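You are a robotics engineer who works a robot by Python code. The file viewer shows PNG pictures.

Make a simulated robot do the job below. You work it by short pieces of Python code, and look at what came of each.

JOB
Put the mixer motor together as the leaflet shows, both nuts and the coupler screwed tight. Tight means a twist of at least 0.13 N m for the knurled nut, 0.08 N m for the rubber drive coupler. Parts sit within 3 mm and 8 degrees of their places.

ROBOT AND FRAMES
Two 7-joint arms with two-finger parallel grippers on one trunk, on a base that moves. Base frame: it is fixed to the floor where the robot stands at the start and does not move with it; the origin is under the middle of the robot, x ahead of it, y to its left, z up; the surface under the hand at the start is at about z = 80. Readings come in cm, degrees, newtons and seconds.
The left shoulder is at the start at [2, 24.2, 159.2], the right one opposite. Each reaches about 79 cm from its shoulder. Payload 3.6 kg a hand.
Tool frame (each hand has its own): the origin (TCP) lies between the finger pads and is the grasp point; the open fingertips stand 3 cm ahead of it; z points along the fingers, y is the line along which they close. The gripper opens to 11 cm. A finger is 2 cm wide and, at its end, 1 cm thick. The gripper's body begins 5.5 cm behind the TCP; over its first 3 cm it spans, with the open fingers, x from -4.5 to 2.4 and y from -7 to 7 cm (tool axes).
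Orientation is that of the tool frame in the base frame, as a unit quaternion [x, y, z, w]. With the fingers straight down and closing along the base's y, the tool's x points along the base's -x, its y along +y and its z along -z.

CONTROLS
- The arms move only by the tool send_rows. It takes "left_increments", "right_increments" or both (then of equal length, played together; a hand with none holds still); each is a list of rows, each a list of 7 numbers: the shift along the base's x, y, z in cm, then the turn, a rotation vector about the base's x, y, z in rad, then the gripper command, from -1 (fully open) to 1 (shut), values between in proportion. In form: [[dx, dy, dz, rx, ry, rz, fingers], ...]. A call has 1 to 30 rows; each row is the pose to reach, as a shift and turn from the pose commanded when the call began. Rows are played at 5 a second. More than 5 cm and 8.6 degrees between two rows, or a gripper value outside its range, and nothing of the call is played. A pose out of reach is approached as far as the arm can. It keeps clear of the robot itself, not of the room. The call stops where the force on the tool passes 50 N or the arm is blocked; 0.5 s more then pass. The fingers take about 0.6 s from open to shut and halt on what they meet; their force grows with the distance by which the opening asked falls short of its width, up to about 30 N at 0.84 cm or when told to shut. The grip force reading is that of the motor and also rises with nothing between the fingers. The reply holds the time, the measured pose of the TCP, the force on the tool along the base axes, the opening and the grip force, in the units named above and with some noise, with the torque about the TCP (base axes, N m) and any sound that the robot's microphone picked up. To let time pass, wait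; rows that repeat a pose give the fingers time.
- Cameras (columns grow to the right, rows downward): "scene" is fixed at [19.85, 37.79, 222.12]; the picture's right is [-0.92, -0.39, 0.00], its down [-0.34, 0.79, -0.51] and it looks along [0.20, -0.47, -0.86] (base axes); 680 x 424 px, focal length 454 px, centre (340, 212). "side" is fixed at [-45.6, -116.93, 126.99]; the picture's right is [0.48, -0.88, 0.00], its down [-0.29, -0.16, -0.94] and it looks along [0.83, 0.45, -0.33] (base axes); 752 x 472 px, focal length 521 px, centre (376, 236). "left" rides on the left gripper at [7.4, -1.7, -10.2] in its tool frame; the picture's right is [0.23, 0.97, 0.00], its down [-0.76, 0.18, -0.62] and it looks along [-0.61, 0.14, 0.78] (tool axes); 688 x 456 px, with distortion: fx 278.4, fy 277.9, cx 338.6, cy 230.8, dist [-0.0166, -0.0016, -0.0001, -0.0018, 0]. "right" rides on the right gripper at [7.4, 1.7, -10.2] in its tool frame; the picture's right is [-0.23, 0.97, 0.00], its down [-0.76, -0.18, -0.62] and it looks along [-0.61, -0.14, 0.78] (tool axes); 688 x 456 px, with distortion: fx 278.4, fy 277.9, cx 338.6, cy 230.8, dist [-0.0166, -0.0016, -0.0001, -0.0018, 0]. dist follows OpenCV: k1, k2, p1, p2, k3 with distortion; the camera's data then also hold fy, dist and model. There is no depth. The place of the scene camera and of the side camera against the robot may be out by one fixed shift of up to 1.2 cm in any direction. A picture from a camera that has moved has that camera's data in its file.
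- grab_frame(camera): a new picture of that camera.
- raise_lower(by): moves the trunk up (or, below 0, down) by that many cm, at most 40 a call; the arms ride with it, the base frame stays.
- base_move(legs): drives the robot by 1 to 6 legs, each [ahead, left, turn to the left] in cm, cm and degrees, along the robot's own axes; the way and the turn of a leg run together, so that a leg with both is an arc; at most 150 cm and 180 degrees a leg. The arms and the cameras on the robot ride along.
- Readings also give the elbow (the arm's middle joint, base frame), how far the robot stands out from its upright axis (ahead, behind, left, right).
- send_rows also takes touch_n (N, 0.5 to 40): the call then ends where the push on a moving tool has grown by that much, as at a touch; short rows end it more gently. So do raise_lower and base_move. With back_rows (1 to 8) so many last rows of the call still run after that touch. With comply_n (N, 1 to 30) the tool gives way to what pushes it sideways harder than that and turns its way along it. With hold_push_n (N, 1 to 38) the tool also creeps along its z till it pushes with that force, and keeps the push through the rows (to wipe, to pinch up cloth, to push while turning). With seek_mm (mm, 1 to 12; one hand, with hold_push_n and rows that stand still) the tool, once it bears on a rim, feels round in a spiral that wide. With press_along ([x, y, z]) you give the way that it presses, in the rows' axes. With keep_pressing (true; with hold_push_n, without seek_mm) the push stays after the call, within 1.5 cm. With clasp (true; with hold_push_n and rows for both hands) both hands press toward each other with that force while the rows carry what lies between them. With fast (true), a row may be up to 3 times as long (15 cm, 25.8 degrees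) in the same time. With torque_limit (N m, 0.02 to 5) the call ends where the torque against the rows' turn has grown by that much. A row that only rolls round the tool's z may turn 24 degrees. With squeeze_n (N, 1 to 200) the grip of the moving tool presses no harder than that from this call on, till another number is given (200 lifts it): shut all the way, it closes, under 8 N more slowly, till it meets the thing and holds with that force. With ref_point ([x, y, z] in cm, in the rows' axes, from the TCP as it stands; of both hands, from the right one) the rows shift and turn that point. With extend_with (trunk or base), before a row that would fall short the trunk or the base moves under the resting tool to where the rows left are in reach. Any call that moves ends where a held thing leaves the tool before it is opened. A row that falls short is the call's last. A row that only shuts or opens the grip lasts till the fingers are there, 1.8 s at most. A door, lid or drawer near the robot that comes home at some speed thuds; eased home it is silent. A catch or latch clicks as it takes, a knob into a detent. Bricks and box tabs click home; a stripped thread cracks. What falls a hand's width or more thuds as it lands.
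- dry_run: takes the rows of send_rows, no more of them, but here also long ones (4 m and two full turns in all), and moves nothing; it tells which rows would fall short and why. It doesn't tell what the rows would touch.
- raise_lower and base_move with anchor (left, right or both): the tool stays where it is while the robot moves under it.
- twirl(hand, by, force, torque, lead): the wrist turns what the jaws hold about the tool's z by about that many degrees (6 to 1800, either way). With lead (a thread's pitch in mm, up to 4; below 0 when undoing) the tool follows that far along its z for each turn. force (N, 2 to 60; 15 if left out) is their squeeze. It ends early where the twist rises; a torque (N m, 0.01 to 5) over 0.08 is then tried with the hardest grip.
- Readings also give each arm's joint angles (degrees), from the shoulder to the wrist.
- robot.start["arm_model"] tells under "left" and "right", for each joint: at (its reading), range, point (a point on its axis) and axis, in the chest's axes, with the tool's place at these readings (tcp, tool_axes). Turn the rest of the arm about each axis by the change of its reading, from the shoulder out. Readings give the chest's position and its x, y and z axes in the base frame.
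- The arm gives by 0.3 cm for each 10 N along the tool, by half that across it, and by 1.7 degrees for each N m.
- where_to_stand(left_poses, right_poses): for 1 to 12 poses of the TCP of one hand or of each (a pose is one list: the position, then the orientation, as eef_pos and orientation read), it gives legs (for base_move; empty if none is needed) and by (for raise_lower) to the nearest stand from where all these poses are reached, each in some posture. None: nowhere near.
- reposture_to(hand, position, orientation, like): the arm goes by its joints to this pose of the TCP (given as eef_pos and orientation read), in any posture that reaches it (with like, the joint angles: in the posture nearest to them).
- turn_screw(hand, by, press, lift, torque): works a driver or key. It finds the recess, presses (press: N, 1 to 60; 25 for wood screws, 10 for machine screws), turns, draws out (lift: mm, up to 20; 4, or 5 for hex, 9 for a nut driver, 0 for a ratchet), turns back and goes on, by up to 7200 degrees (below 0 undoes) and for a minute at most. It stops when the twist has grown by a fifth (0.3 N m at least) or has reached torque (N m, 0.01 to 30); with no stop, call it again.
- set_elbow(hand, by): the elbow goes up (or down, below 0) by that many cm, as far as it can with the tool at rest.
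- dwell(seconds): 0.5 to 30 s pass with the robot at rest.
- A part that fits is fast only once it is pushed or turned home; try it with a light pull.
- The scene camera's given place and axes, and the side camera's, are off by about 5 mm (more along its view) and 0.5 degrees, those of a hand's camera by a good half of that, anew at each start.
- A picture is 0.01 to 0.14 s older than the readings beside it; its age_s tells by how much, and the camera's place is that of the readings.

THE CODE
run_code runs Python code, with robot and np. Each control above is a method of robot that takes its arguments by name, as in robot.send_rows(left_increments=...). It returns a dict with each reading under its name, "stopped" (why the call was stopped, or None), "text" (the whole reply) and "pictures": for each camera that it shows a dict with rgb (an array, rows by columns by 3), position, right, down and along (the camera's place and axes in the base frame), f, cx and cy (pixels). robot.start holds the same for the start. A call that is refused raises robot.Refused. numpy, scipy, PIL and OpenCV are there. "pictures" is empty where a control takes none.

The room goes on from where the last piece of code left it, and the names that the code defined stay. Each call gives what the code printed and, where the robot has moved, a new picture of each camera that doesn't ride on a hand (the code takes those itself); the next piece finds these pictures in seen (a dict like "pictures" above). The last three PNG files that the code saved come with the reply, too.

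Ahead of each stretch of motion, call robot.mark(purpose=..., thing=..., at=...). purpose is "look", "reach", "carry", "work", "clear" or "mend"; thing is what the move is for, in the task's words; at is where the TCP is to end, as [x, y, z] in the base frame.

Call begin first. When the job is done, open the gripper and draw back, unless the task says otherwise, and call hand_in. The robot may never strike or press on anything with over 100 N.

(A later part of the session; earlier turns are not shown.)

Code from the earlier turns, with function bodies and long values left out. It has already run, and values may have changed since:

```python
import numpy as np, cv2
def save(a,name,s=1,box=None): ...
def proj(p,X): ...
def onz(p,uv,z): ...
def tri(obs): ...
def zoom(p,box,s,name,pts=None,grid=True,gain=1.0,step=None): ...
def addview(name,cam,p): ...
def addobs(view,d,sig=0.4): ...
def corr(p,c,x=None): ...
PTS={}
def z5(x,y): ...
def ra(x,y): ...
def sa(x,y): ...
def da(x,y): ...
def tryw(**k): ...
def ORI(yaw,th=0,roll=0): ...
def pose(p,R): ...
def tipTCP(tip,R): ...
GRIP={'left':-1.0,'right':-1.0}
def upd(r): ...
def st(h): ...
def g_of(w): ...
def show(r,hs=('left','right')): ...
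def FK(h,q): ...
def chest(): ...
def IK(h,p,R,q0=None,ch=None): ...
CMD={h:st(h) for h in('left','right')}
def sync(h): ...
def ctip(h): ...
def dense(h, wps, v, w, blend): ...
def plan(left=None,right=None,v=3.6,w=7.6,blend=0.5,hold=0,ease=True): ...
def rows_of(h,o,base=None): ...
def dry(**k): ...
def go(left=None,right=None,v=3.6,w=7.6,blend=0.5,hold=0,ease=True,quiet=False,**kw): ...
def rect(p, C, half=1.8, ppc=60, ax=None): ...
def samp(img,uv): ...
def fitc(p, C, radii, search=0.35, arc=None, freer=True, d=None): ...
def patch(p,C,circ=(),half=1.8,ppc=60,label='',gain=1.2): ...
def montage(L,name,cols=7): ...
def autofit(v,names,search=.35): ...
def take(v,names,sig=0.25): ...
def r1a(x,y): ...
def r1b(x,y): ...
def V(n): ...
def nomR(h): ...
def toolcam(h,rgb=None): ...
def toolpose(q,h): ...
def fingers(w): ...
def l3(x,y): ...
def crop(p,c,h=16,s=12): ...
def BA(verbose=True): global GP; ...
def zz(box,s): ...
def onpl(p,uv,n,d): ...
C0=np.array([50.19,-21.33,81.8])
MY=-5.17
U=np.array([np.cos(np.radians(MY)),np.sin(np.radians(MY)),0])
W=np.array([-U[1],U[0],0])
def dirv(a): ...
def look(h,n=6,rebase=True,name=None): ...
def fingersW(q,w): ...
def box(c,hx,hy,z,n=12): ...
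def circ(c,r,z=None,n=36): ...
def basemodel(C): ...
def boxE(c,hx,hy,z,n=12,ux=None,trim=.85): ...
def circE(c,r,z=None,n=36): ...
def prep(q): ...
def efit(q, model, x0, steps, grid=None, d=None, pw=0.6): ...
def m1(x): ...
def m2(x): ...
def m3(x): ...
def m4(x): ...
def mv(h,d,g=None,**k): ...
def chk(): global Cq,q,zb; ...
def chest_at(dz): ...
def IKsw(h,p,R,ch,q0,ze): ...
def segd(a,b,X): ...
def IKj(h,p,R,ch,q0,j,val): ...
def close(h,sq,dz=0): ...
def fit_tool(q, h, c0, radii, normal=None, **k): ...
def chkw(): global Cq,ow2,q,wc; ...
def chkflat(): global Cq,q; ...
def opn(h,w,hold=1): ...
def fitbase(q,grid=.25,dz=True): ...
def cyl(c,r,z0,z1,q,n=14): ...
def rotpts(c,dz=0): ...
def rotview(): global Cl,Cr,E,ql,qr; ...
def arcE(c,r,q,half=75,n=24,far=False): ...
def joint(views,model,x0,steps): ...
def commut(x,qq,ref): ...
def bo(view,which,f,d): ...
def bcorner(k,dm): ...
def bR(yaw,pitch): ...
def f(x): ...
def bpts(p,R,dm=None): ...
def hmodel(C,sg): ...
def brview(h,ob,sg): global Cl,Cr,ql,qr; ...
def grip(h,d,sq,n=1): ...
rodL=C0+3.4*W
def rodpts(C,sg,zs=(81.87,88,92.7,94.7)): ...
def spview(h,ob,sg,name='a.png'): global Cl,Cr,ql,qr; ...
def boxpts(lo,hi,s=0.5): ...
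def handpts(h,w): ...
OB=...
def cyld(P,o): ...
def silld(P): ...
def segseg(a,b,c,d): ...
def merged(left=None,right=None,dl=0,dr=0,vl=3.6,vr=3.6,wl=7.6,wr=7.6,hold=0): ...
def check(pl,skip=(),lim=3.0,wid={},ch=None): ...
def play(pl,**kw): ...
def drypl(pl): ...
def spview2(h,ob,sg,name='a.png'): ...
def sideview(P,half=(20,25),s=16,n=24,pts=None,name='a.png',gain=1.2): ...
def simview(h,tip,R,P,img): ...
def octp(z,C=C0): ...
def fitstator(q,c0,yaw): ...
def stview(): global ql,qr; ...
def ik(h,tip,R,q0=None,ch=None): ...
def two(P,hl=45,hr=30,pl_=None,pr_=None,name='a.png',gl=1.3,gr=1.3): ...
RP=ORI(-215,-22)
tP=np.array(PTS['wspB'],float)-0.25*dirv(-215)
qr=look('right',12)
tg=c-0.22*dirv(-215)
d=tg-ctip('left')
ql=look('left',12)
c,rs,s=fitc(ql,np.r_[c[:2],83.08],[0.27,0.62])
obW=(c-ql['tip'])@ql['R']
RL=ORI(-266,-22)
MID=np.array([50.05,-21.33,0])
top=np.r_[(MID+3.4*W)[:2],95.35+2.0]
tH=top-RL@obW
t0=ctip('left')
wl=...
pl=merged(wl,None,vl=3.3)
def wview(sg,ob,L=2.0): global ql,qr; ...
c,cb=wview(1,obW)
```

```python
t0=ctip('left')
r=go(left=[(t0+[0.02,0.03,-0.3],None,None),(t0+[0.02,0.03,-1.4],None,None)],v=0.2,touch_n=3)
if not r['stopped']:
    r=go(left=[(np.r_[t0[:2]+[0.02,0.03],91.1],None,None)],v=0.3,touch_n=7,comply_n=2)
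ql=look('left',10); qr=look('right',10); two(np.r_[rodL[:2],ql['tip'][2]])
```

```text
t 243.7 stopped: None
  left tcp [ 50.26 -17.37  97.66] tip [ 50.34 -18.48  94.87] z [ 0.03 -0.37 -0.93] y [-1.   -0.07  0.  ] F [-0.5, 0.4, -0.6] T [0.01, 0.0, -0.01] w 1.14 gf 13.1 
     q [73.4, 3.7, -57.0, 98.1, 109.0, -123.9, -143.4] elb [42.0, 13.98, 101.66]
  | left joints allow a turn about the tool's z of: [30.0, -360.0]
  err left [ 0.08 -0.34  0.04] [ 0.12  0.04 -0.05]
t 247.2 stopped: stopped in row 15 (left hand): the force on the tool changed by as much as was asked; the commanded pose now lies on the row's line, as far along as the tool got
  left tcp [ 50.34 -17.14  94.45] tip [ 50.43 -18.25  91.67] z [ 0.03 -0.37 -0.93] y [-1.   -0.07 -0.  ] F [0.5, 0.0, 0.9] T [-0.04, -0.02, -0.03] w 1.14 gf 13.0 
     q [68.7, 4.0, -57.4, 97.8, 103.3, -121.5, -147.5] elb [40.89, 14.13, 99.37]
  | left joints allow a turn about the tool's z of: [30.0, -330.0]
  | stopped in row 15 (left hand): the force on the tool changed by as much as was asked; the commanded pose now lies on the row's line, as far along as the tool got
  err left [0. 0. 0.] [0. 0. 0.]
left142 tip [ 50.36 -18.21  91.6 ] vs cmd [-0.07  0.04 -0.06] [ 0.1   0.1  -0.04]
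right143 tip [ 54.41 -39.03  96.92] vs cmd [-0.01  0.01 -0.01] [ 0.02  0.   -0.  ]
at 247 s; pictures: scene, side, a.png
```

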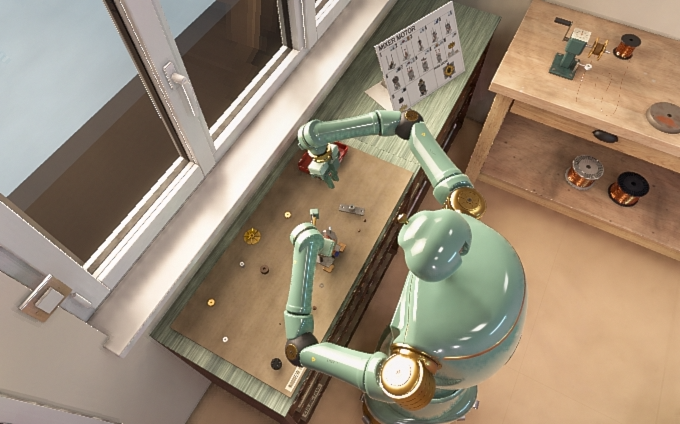

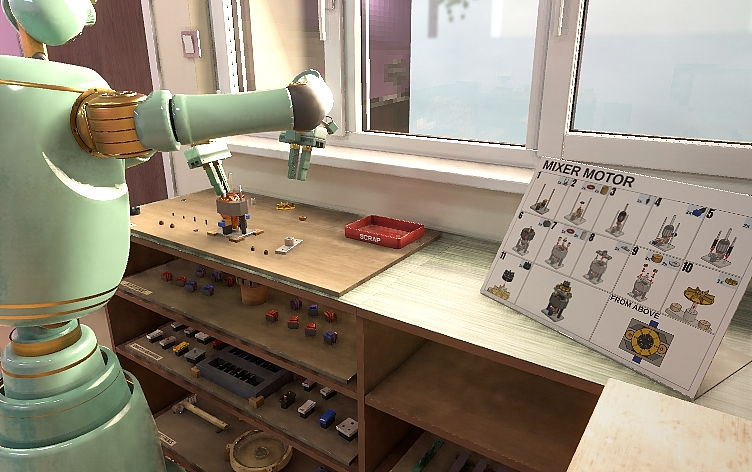

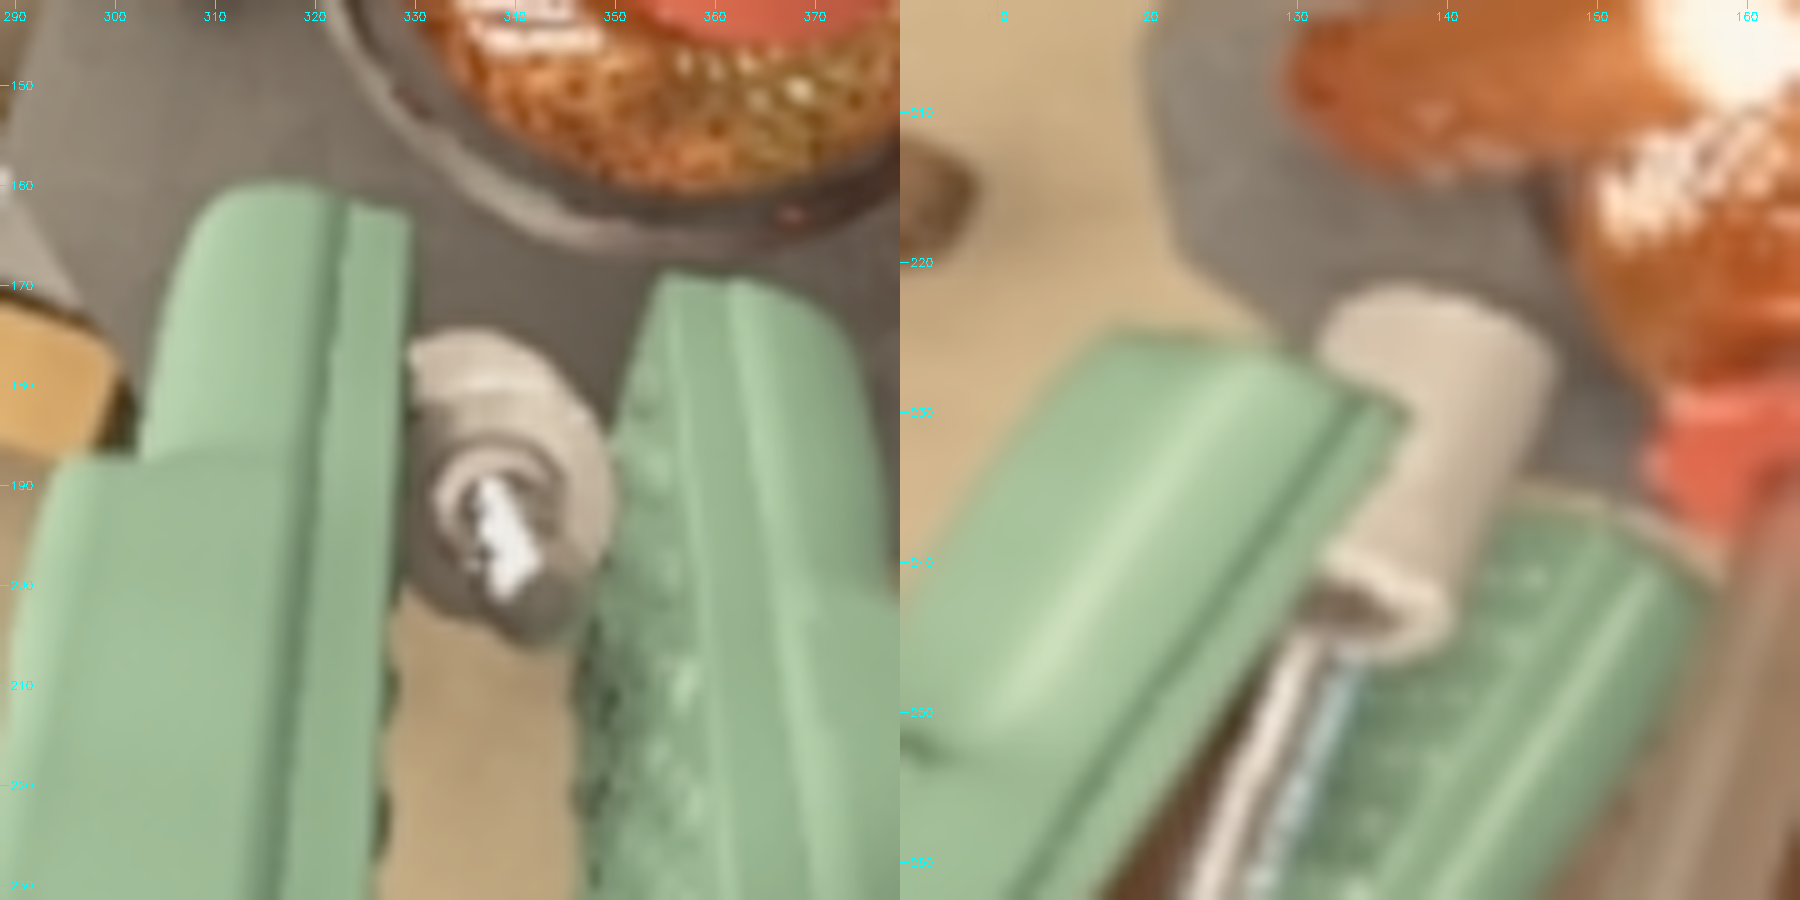

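```python
t0=ctip('left'); Rn=CMD['left'][1]
g0=GRIP['left']; GRIP['left']=g_of(2.3)
RP=ORI(-212,-18); tP=np.array([73.95,-6.3,84.3])-0.22*dirv(-212)
wl=[(t0-6*Rn[:,2],None,None),(np.array([57,-12.5,97.]),ORI(-252,-21),None),(np.array([70,-6.5,90.]),ORI(-218,-19),g_of(2.7)),(tP+[-0.3,0,1.5],RP,None),(tP,RP,None)]
pl=merged(wl,None,vl=3.3); check(pl,skip=('stat',)); drypl(pl)
GRIP['left']=g0
def checkpose(h,tip,R,w,skip=('stat',),lim=3.0):
    o={}
    for k,P in handpts(h,w).items():
        P=np.asarray(tip)+P@R.T
        for nm,ob in list(OB.items())+[('sill',None)]:
            if nm in skip: continue
            d=silld(P) if ob is None else cyld(P,ob)
            if d<lim: o[k,nm]=round(float(d),2)
    ho='right' if h=='left' else 'left'
    from scipy.spatial import cKDTree
    A=np.concatenate([np.asarray(tip)+P@R.T for P in handpts(h,w).values()]); B=np.concatenate([ctip(ho)+P@CMD[ho][1].T for P in handpts(ho,2.5).values()])
    print(o,'hands',cKDTree(A).query(B)[0].min().round(1),ik(h,tip,R))
checkpose('left',tP-[0,0,2.25],RP,2.7)
RR=ORI(-270,-18)
for z in(96.3,91.6): checkpose('left',np.r_[(MID-3.4*W-0.22*dirv(-270))[:2],z],RR,1.15); checkpose('left',np.r_[(MID-3.4*W-0.22*dirv(-270))[:2],z],RR,2.2)
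```

```text
14 rows; arm axes [26.1  0. ] hands [11.5  0. ] {('left', 'finger', 'shaft'): (2.18, 0), ('left', 'finger', 'rodL'): (0.75, 0), ('left', 'finger', 'core'): (0.98, 0)} end q {'left': array([  79.,   -1.,  -54.,   42.,   76.,  -92., -151.])}
every row is in reach
{('finger', 'cup'): 2.81, ('cam', 'sill'): 1.62} hands 27.1 (array([  80.,   -1.,  -61.,   39.,   79.,  -86., -153.]), np.float64(0.0), array([ 43.,  11., 104.]))
{('finger', 'shaft'): 1.58, ('finger', 'rodR'): 1.28} hands 3.6 (array([  80.,   -9.,  -60.,   83.,  109., -125., -145.]), np.float64(0.0), array([ 42.,   7., 105.]))
{('finger', 'shaft'): 1.67, ('finger', 'rodR'): 1.47} hands 3.6 (array([  80.,   -9.,  -60.,   83.,  109., -125., -145.]), np.float64(0.0), array([ 42.,   7., 105.]))
{('finger', 'shaft'): 0.11, ('finger', 'rodR'): 0.19, ('finger', 'core'): 0.57, ('body', 'shaft'): 1.61} hands 3.2 (array([  73.,   -9.,  -61.,   84.,  101., -122., -150.]), np.float64(0.0), array([ 41.,   7., 101.]))
{('finger', 'shaft'): 0.42, ('finger', 'rodR'): 0.71, ('finger', 'core'): 0.65, ('body', 'shaft'): 1.61} hands 3.2 (array([  73.,   -9.,  -61.,   84.,  101., -122., -150.]), np.float64(0.0), array([ 41.,   7., 101.]))
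at 247 s; pictures: scene, side
```

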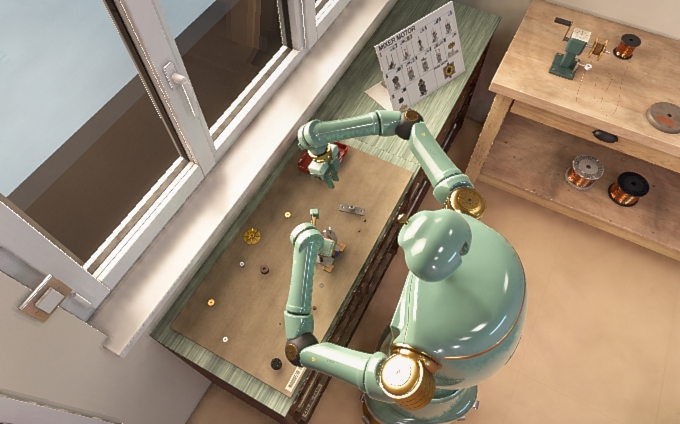

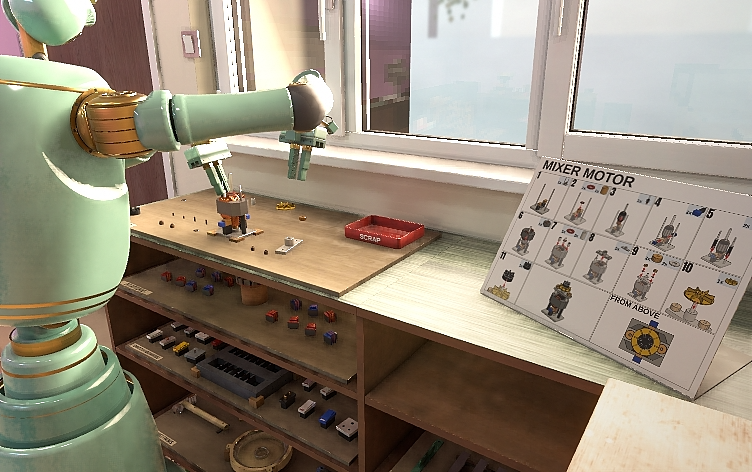

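```python
rodL=MID+3.4*W; rodR=MID-3.4*W
OB.update({'shaft':(MID[:2],.4,97.6),'rodL':(rodL[:2],.25,94.85),'rodR':(rodR[:2],.25,94.85),'core':(MID[:2],1.8,92.1),'stat':(MID[:2],4.3,90.7)})
robot.mark(purpose='clear', thing='white spacer', at=list(tipTCP(t0-6*Rn[:,2],Rn)))
opn('left',2.3)
pl=merged(wl,None,vl=3.3)
robot.mark(purpose='reach', thing='white spacer', at=list(tipTCP(tP,RP)))
r=play(pl)
ql=look('left',12); qr=look('right',12)
c,rs,s=fitc(ql,np.array([73.95,-6.3,83.08]),[0.27,0.62]); print(c,rs,s,(c-ql['tip'])@ql['R'])
montage([patch(ql,c,[(c,rs)],half=2.5,ppc=100),zoom(qr,(115,180,215,280),5,None,gain=1.3)],'a.png'); save(ql['rgb'],'b.png',2)
```

```text
t 251.3 stopped: None
  left tcp [73.69 -6.   87.11] tip [74.47 -6.49 84.26] z [ 0.26 -0.16 -0.95] y [-0.53 -0.85 -0.  ] F [0.7, -0.9, -0.6] T [0.02, -0.04, -0.01] w 2.73 gf 0.1 
     q [79.4, -2.6, -52.4, 39.1, 74.3, -91.9, -152.5] elb [43.19, 10.77, 104.83]
  | left joints allow a turn about the tool's z of: [20.0, -340.0]
  err left [ 0.34 -0.07 -0.04] [ 0.05  0.02 -0.2 ]
left144 tip [74.35 -6.43 84.18] vs cmd [ 0.21 -0.01 -0.12] [ 0.07  0.06 -0.22]
right145 tip [ 54.43 -39.03  96.93] vs cmd [ 0.02 -0.    0.01] [ 0.01 -0.01  0.  ]
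[73.97 -6.26 83.08] [0.28 0.62] 13.620198557555488 [-0.72  0.06  0.92]
at 251 s; pictures: scene, side, a.png, b.png
```

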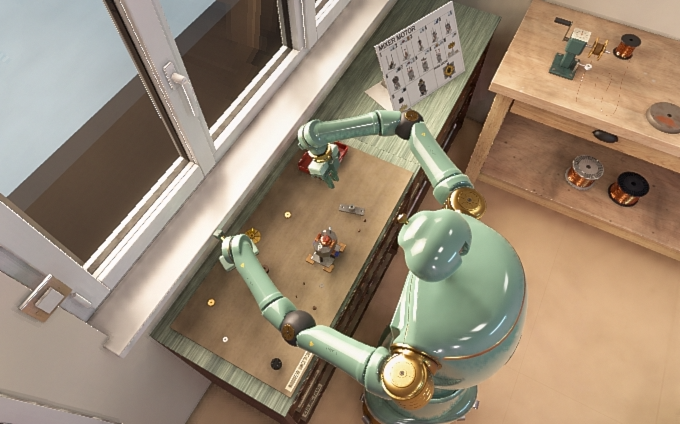

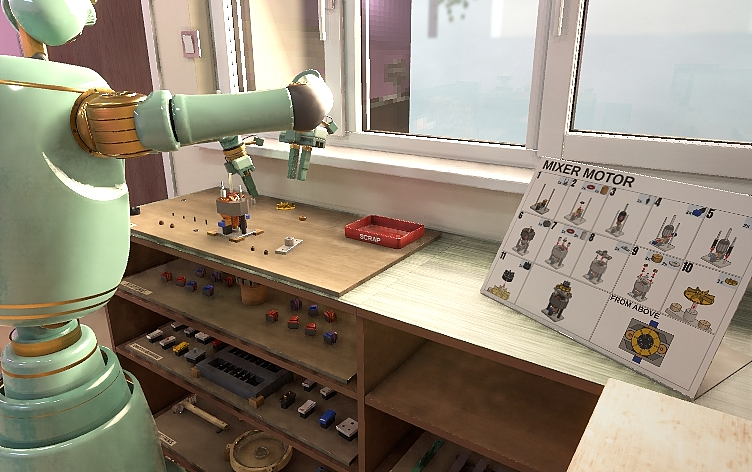

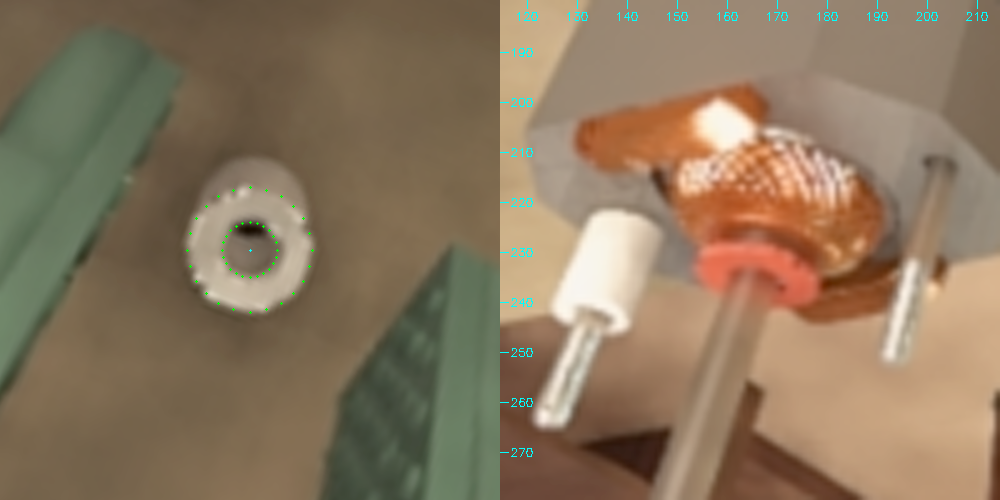

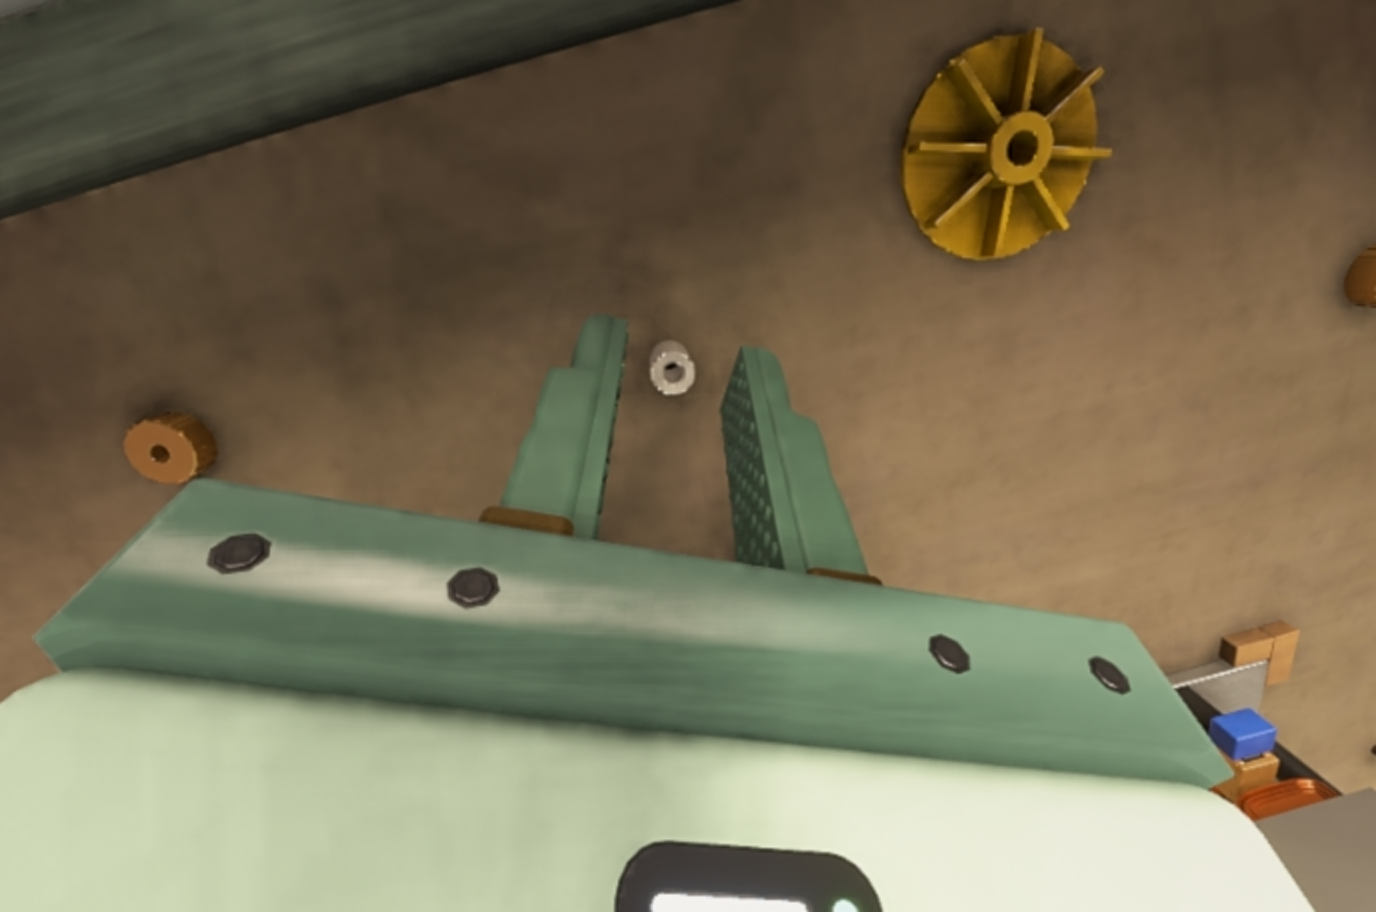

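```python
tg=c-0.38*dirv(-212); tg[2]=82.05
d=tg-ctip('left'); d[:2]*=0.7
r=grip('left',d,12,4)
ql=look('left',12)
c,rs,s=fitc(ql,np.r_[c[:2],83.08],[0.27,0.62]); obW=(c-ql['tip'])@ql['R']; print(c,rs,s,obW)
montage([patch(ql,c,[(c,rs)],half=2.5,ppc=100)],'a.png')
RR=ORI(-274,-18)
top=np.r_[rodR[:2],95.35+2.0]
tH=top-RR@obW; print(tH)
t0=ctip('left')
wl=[(t0+[-0.4,0,3.5],None,None),(np.array([64,-16,94.]),ORI(-238,-18),None),(tH+[4,-0.8,1.2],ORI(-268,-18),None),(tH,RR,None)]
pl=merged(wl,None,vl=3.3); check(pl,skip=('stat',),wid={'left':1.2}); drypl(pl)
checkpose('left',tH-[0,0,4.65],RR,1.15)
```

```text
t 253.8 stopped: None
  left tcp [73.46 -6.15 85.01] tip [74.23 -6.64 82.15] z [ 0.26 -0.16 -0.95] y [-0.53 -0.84  0.  ] F [1.0, -0.2, 0.9] T [-0.03, -0.02, 0.02] w 1.16 gf 11.6 
     q [78.0, -3.3, -53.0, 37.1, 72.6, -88.5, -154.6] elb [43.1, 10.05, 104.14]
  | left joints allow a turn about the tool's z of: [20.0, -340.0]
left146 tip [74.21 -6.65 82.15] vs cmd [-0.1 -0.2  0.1] [-0.    0.12 -0.14]
[73.96 -6.5  83.08] [0.3  0.62] 7.921177482536497 [ 0.01  0.   -0.98]
[ 49.73 -25.01  96.42]
14 rows; arm axes [17.3 11. ] hands [ 3.9 11. ] {('left', 'cam', 'sill'): (2.35, 0), ('left', 'finger', 'shaft'): (1.77, 13), ('left', 'finger', 'rodR'): (1.41, 13)} end q {'left': array([  80.,  -10.,  -59.,   82.,  111., -126., -149.])}
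every row is in reach
{('finger', 'shaft'): 0.42, ('finger', 'rodR'): 0.32, ('finger', 'core'): 0.75, ('body', 'shaft'): 1.74} hands 2.9 (array([  80.,   -6.,  -69.,   82.,  106., -112., -157.]), np.float64(0.0), array([ 43.,   9., 104.]))
at 254 s; pictures: scene, side, a.png
```

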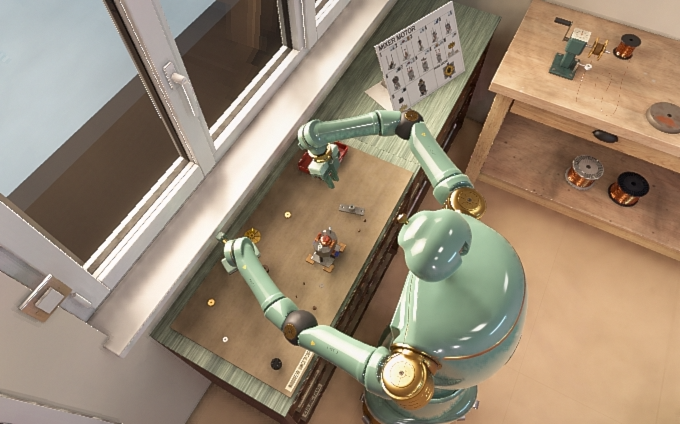

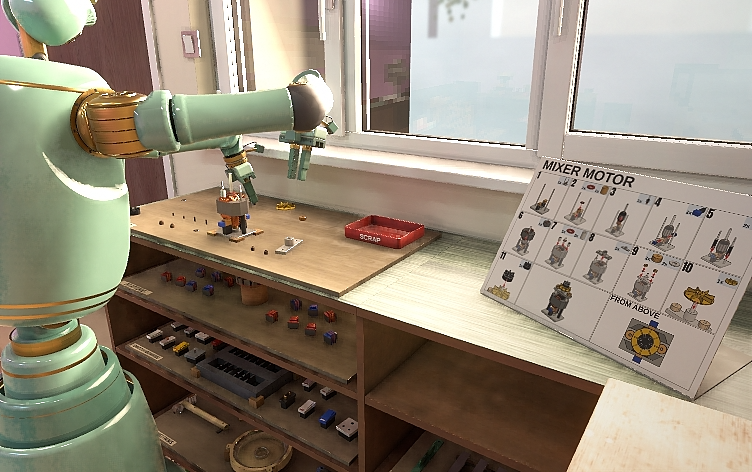

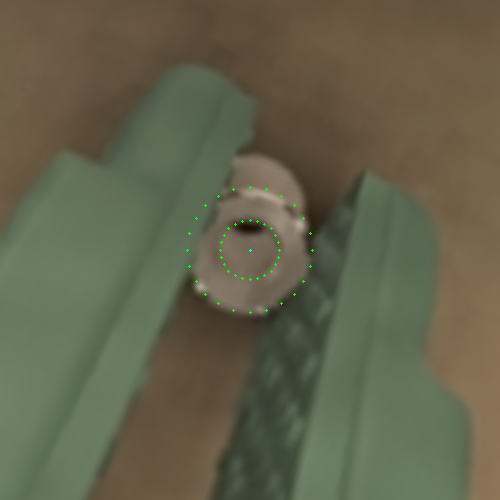

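```python
robot.mark(purpose='carry', thing='white spacer', at=list(tipTCP(tH,RR)))
r=play(pl)
c,cb=wview(-1,obW); save(ql['rgb'],'b.png',2)
```

```text
t 256.9 stopped: None
  left tcp [ 49.61 -23.98  99.08] tip [ 49.54 -24.92  96.23] z [-0.02 -0.31 -0.95] y [-1.    0.07  0.  ] F [1.1, 0.3, -0.9] T [0.0, -0.02, -0.02] w 1.16 gf 11.3 
     q [78.5, -9.7, -58.6, 82.9, 110.0, -126.8, -149.2] elb [42.23, 6.87, 104.45]
  | left joints allow a turn about the tool's z of: [30.0, -360.0]
  err left [-0.18  0.1  -0.19] [-0.24  0.03 -0.03]
left147 tip [ 49.59 -24.79  96.09] vs cmd [-0.14  0.22 -0.33] [-0.22 -0.01  0.03]
right148 tip [ 54.42 -39.05  96.93] vs cmd [-0.01 -0.01 -0.01] [ 0.03  0.   -0.01]
top [ 49.63 -24.51  97.02] bore [ 50.28 -21.38  90.55] [2.09] shaft [ 50.1  -21.24  97.45] [0.32] top-rod [-0.34  0.26  6.47]
at 257 s; pictures: scene, side, a.png, b.png
```

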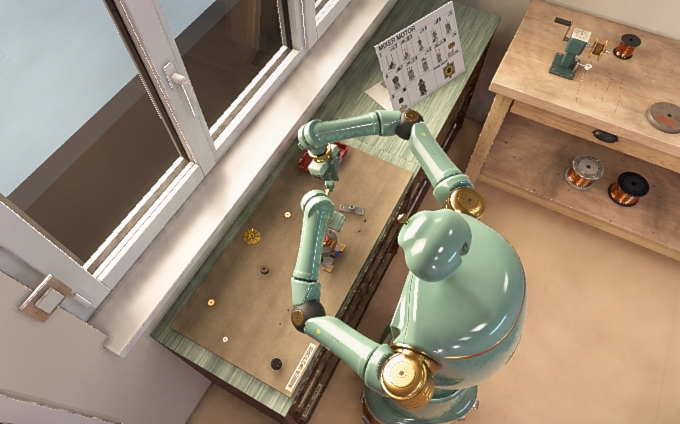

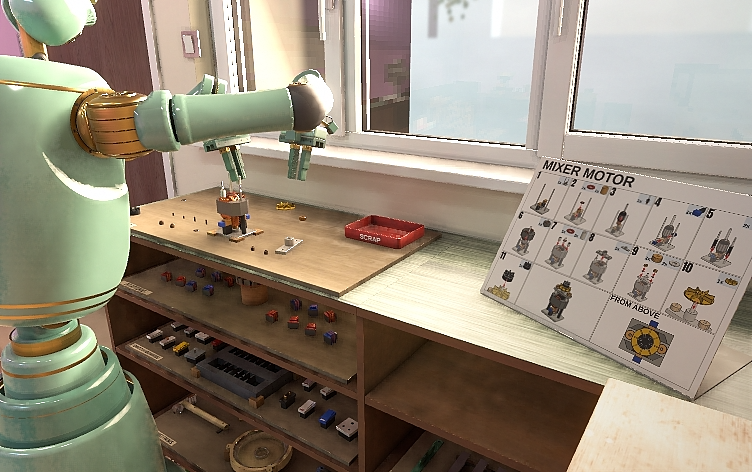

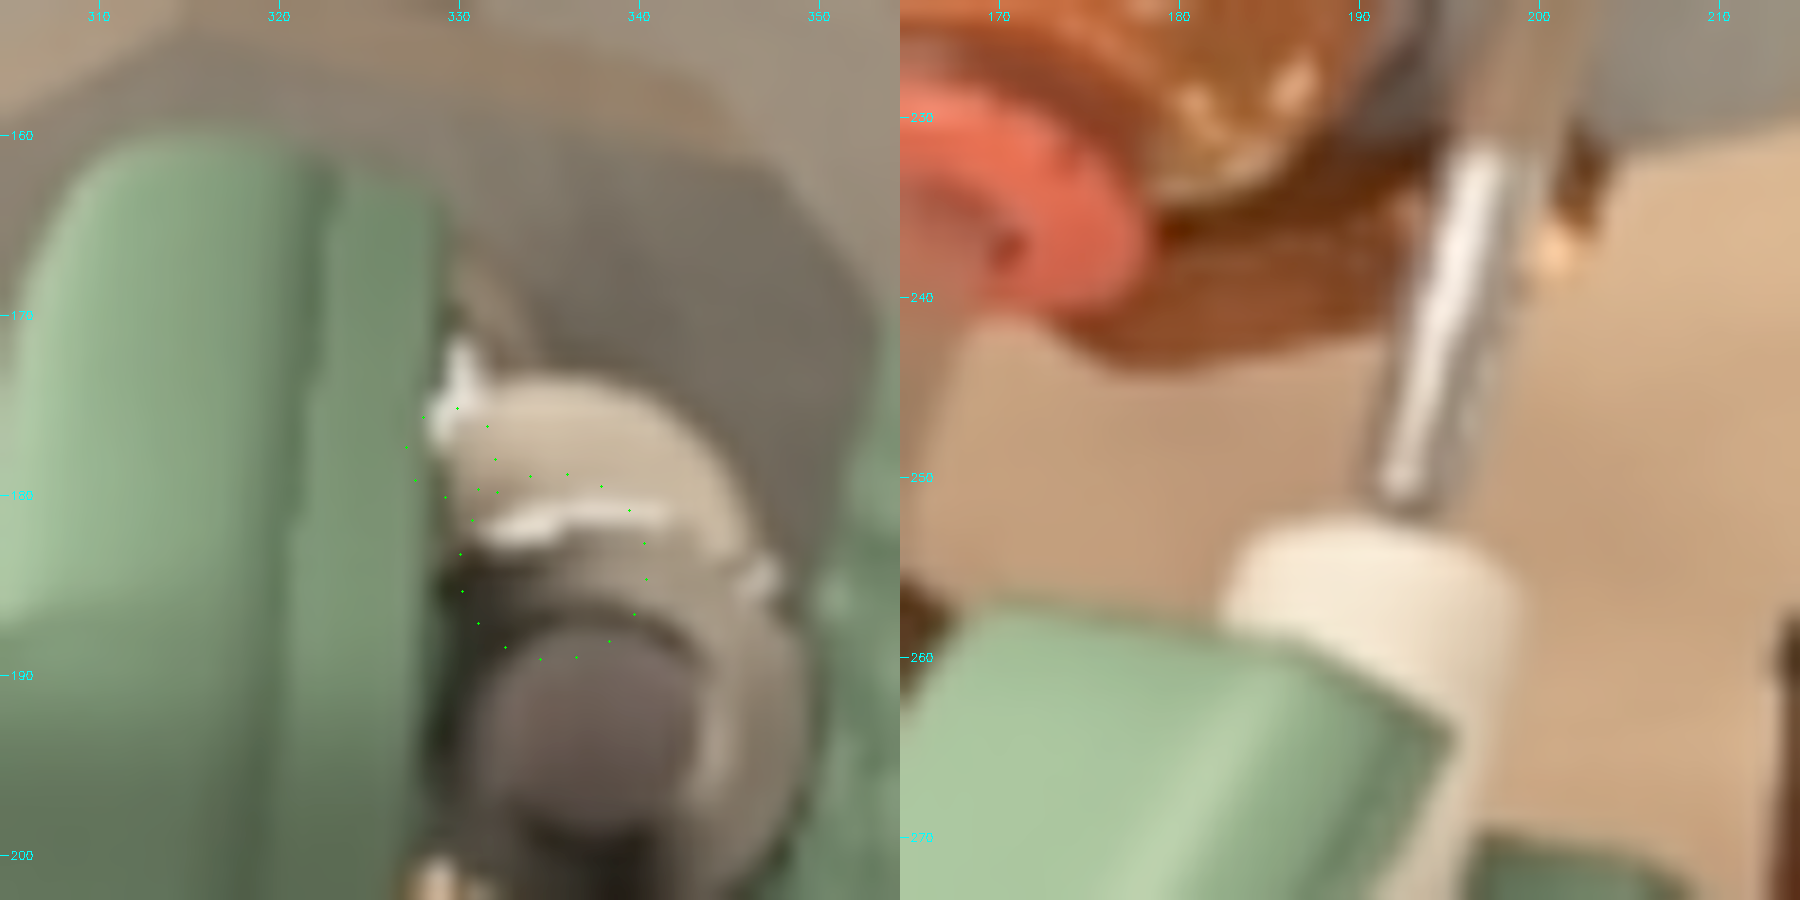

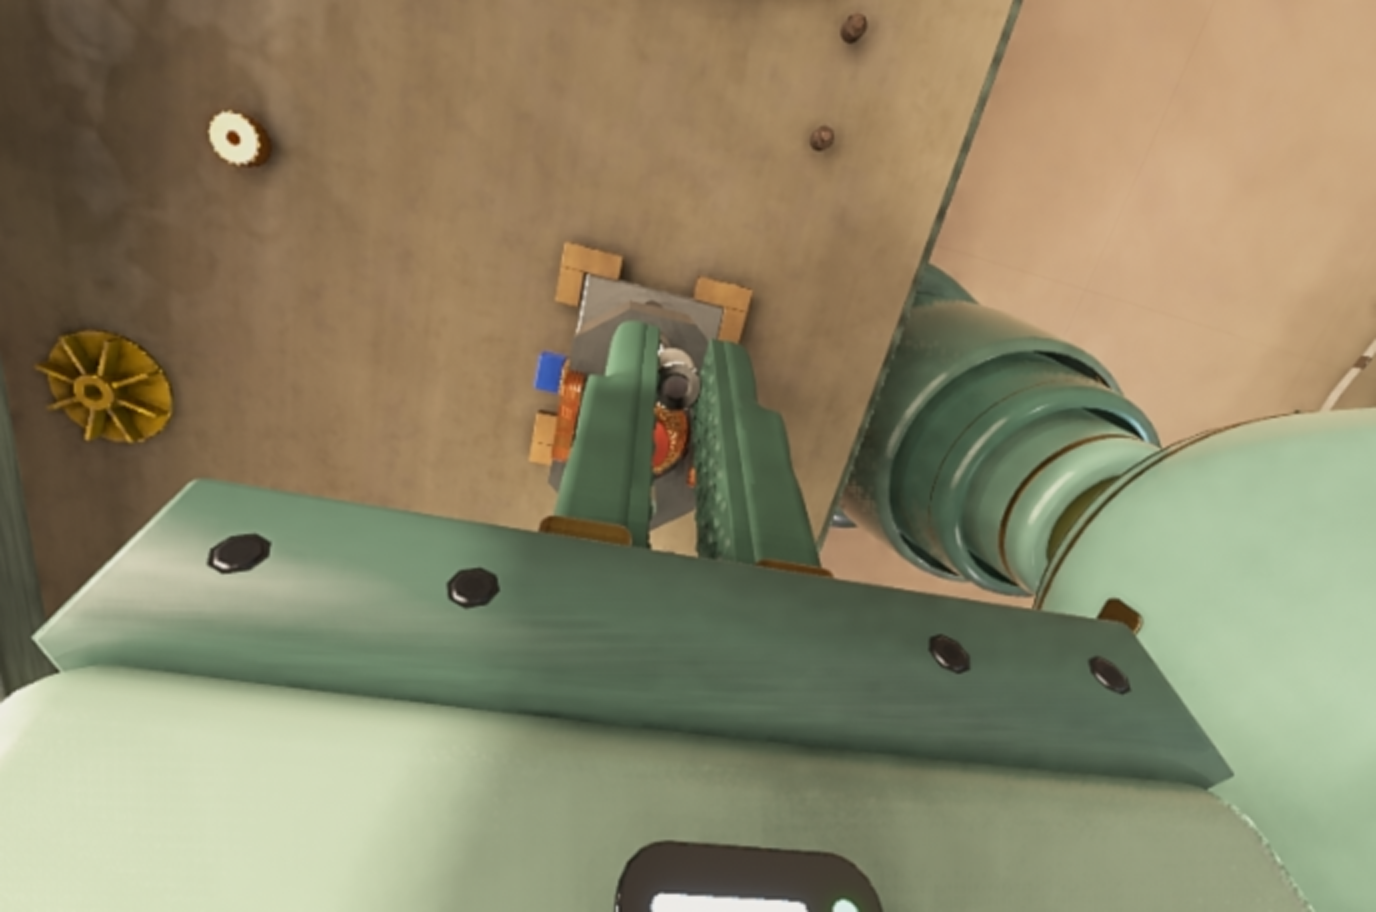

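```python
def octE(C,yaw,z,p=None,n=8,sel=None):
    a,b,c_,d=p if p is not None else OP
    V8=np.array([(a,b),(c_,d),(c_,-d),(a,-b),(-a,-b),(-c_,-d),(-c_,d),(-a,b)]); e1=dirv(yaw); e2=dirv(yaw+90); o=[]
    for i,(s,t) in enumerate(zip(V8,np.roll(V8,-1,0))):
        if sel is not None and i not in sel: continue
        nn=np.array([-(t-s)[1],(t-s)[0]]); nn/=np.linalg.norm(nn)
        for f in np.linspace(.12,.88,n):
            x=s+f*(t-s); o.append([*(np.r_[C[:2],z]+x[0]*e1+x[1]*e2),*(nn[0]*e1+nn[1]*e2)])
    return np.array(o)
q=V('left109'); x,s,M=efit(q,lambda x:octE(np.array([53.53,5.27]),29.47,85.51,p=x,sel=(0,1,2,4,5,6)),[2.8,2.9,4.2,1.2],[.05]*4); print(x,s); OP=x.copy(); OP[1]=2.9
x,s,M=efit(q,lambda x:octE(np.array([53.53,5.27]),29.47,85.51,p=[x[0],2.9,x[1],x[2]],sel=(0,1,2,4,5,6)),[2.8,4.2,1.2],[.05]*3); print(x,s); OP=np.array([x[0],2.9,x[1],x[2]])
def fitstat(q,sel=None,z=90.55):
    x,s,M=efit(q,lambda x:octE(MID[:2]+x,MY+90,z,sel=sel),[0,0],[.03,.03],grid=.3); return np.r_[MID[:2]+x,z],s,M
q=V('left140'); print('ref view: outline',fitstat(q)[:2],'bore 49.99 -21.18')
cs,s,M=fitstat(ql,sel=(3,4,5,6,7)); print(cs,s,'top-rod',c-(cs-3.4*W))
def plateE(C): 
    M=boxE(C,3.46,4.46,81.87,24); return M[(M[:,:3]-C)@W<-2.2]
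x,s,M2=efit(ql,lambda x:plateE(C0+np.r_[x,0]),[0,0],[.03,.03],grid=.3); print(C0+np.r_[x,0],s,'top-rod',c-(C0+np.r_[x,0]-3.4*W-0.08*U))
zoom(ql,(260,110,400,250),7,'a.png',pts=proj(ql,np.r_[M,M2][:,:3]),gain=1.3);
```

```text
[2.73 3.   4.2  1.19] 6.421592712402344
[2.79 4.2  1.21] 6.368703365325928
ref view: outline (array([ 50.04, -21.2 ,  90.55]), np.float64(7.004904270172119)) bore 49.99 -21.18
[ 50.18 -21.21  90.55] 6.896535396575928 top-rod [-0.25  0.09  6.47]
[ 50.14 -21.35  81.8 ] 9.761509895324707 top-rod [-0.12  0.22 15.22]
at 257 s; pictures: a.png
```

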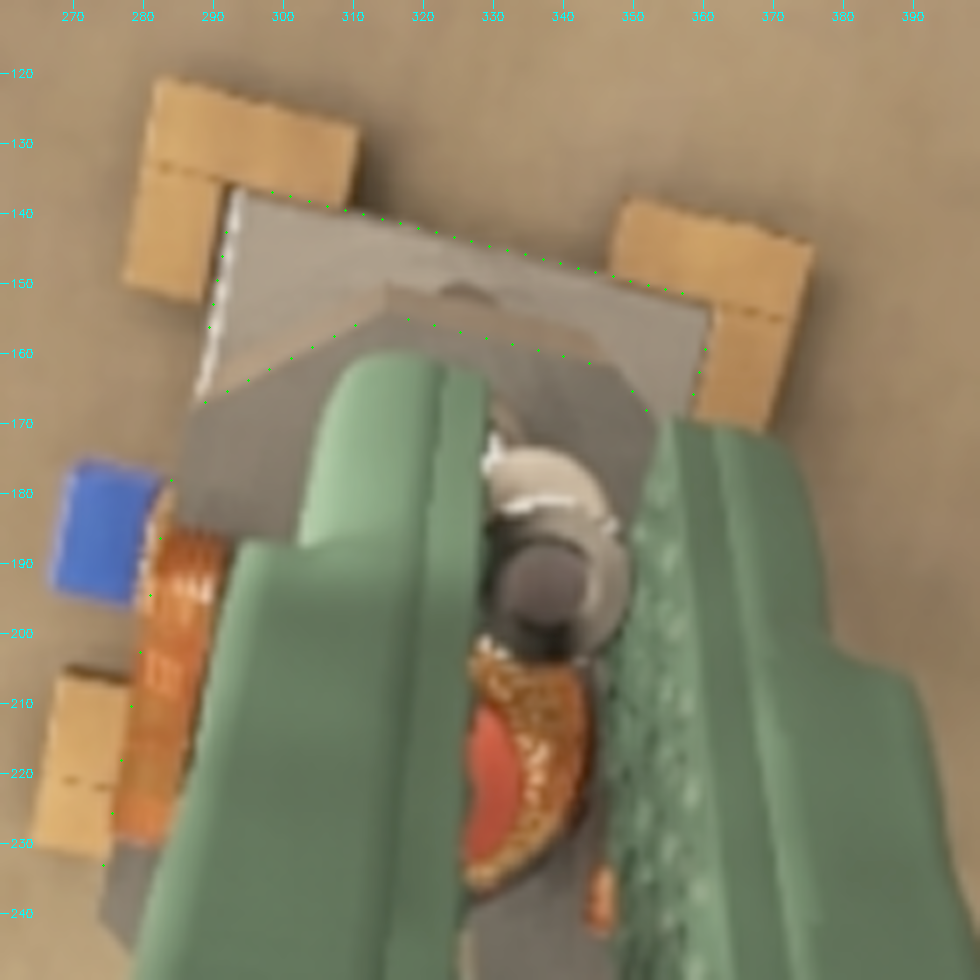

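```python
r=mv('left',[0.08,-0.07,-0.25],v=0.15)
def wview2(ob):
    global ql,qr
    ql=look('left',14); qr=look('right',14)
    top=ql['tip']+ql['R']@ob; c,rs,s=fitc(ql,top,[0.29,0.62],search=0.1)
    cs,s,M=fitstat(ql,sel=(3,4,5,6,7)); print(cs,s,'top-rod',c-(cs-3.4*W))
    x,s,M2=efit(ql,lambda x:plateE(C0+np.r_[x,0]),[0,0],[.03,.03],grid=.3); print(C0+np.r_[x,0],s,'top-rod',c-(C0+np.r_[x,0]-3.4*W-0.08*U))
    two(np.r_[rodR[:2],94.75],hl=25,hr=25)
wview2(obW)
```

```text
t 258.0 stopped: None
  left tcp [ 49.87 -24.03  99.07] tip [ 49.8  -24.96  96.22] z [-0.02 -0.31 -0.95] y [-1.    0.07  0.  ] F [0.2, -0.1, 0.1] T [0.02, 0.01, 0.0] w 1.16 gf 11.1 
     q [78.5, -10.0, -58.4, 82.0, 109.8, -126.7, -149.6] elb [42.1, 6.67, 104.22]
  | left joints allow a turn about the tool's z of: [30.0, -360.0]
  err left [ 0.14 -0.1   0.38] [-0.1   0.11 -0.05]
left149 tip [ 49.64 -25.06  96.03] vs cmd [-0.03 -0.2   0.19] [-0.21  0.18  0.01]
right150 tip [ 54.43 -39.05  96.92] vs cmd [ 0.01 -0.   -0.  ] [ 0.01 -0.   -0.  ]
[ 50.06 -21.38  90.55] 6.191770076751709 top-rod [-0.07 -0.01  6.41]
[ 50.   -21.52  81.8 ] 9.902581214904785 top-rod [ 0.08  0.12 15.16]
at 258 s; pictures: scene, side, a.png
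```

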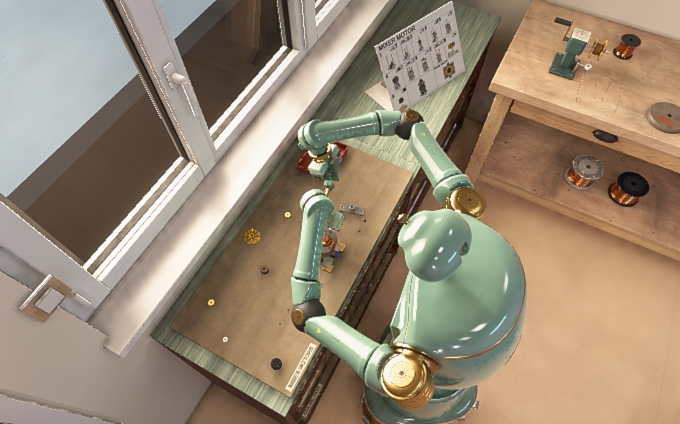

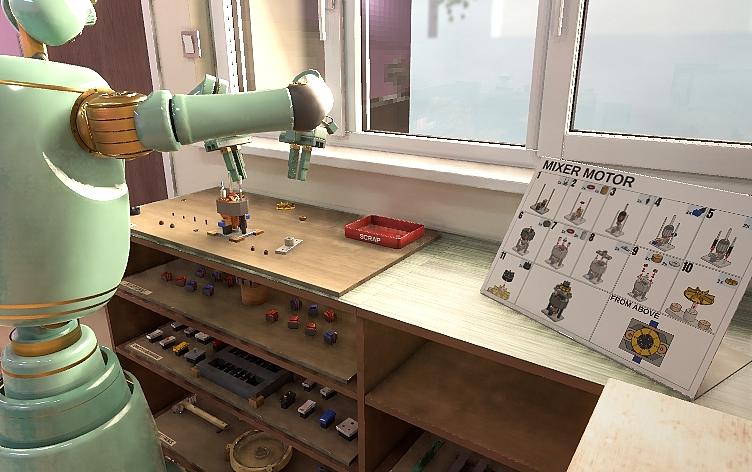

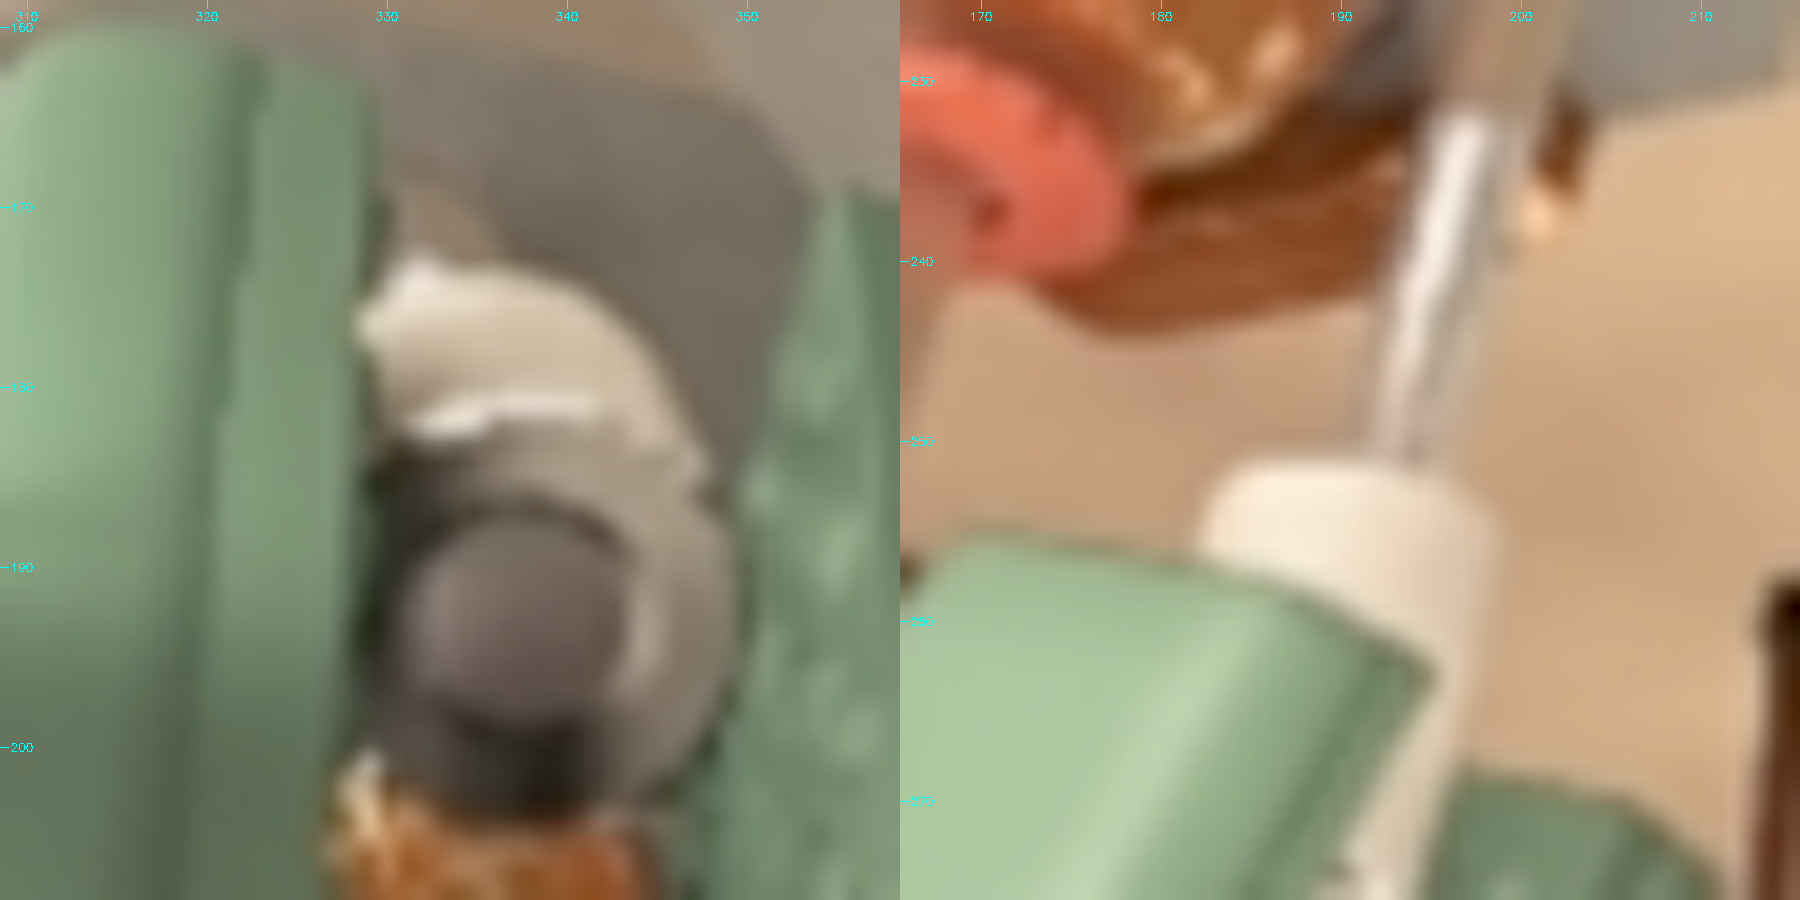

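```python
t0=ctip('left')
r=go(left=[(t0+[-0.03,-0.07,-0.25],None,None),(t0+[-0.03,-0.07,-1.3],None,None)],v=0.18,touch_n=3)
if not r['stopped']:
    r=go(left=[(np.r_[t0[:2]+[-0.03,-0.07],91.15],None,None)],v=0.3,touch_n=7,comply_n=2)
ql=look('left',10); qr=look('right',10); two(np.r_[rodR[:2],ql['tip'][2]-.5])
```

```text
t 260.2 stopped: None
  left tcp [ 49.93 -24.06  97.72] tip [ 49.86 -24.99  94.87] z [-0.02 -0.31 -0.95] y [-1.    0.07  0.  ] F [0.0, 0.1, 0.1] T [0.01, -0.02, -0.01] w 1.16 gf 11.3 
     q [76.8, -10.0, -58.7, 81.9, 107.6, -125.8, -151.0] elb [42.0, 6.52, 103.64]
  | left joints allow a turn about the tool's z of: [20.0, -360.0]
  err left [0.25 0.14 0.14] [-0.02  0.06  0.03]
t 263.7 stopped: stopped in row 14 (left hand): the force on the tool changed by as much as was asked; the commanded pose now lies on the row's line, as far along as the tool got
  left tcp [ 49.85 -24.18  94.5 ] tip [ 49.78 -25.11  91.65] z [-0.02 -0.31 -0.95] y [-1.    0.07  0.  ] F [1.3, 0.7, 2.2] T [0.0, 0.02, -0.02] w 1.16 gf 11.3 
     q [72.5, -9.7, -59.5, 81.9, 102.2, -123.0, -154.8] elb [41.08, 6.84, 101.41]
  | left joints allow a turn about the tool's z of: [20.0, -360.0]
  | stopped in row 14 (left hand): the force on the tool changed by as much as was asked; the commanded pose now lies on the row's line, as far along as the tool got
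  err left [0. 0. 0.] [0. 0. 0.]
left151 tip [ 49.78 -25.03  91.53] vs cmd [-0.01  0.08 -0.12] [-0.17  0.14 -0.12]
right152 tip [ 54.41 -39.04  96.93] vs cmd [-0.02  0.01  0.01] [-0. -0.  0.]
at 264 s; pictures: scene, side, a.png
```

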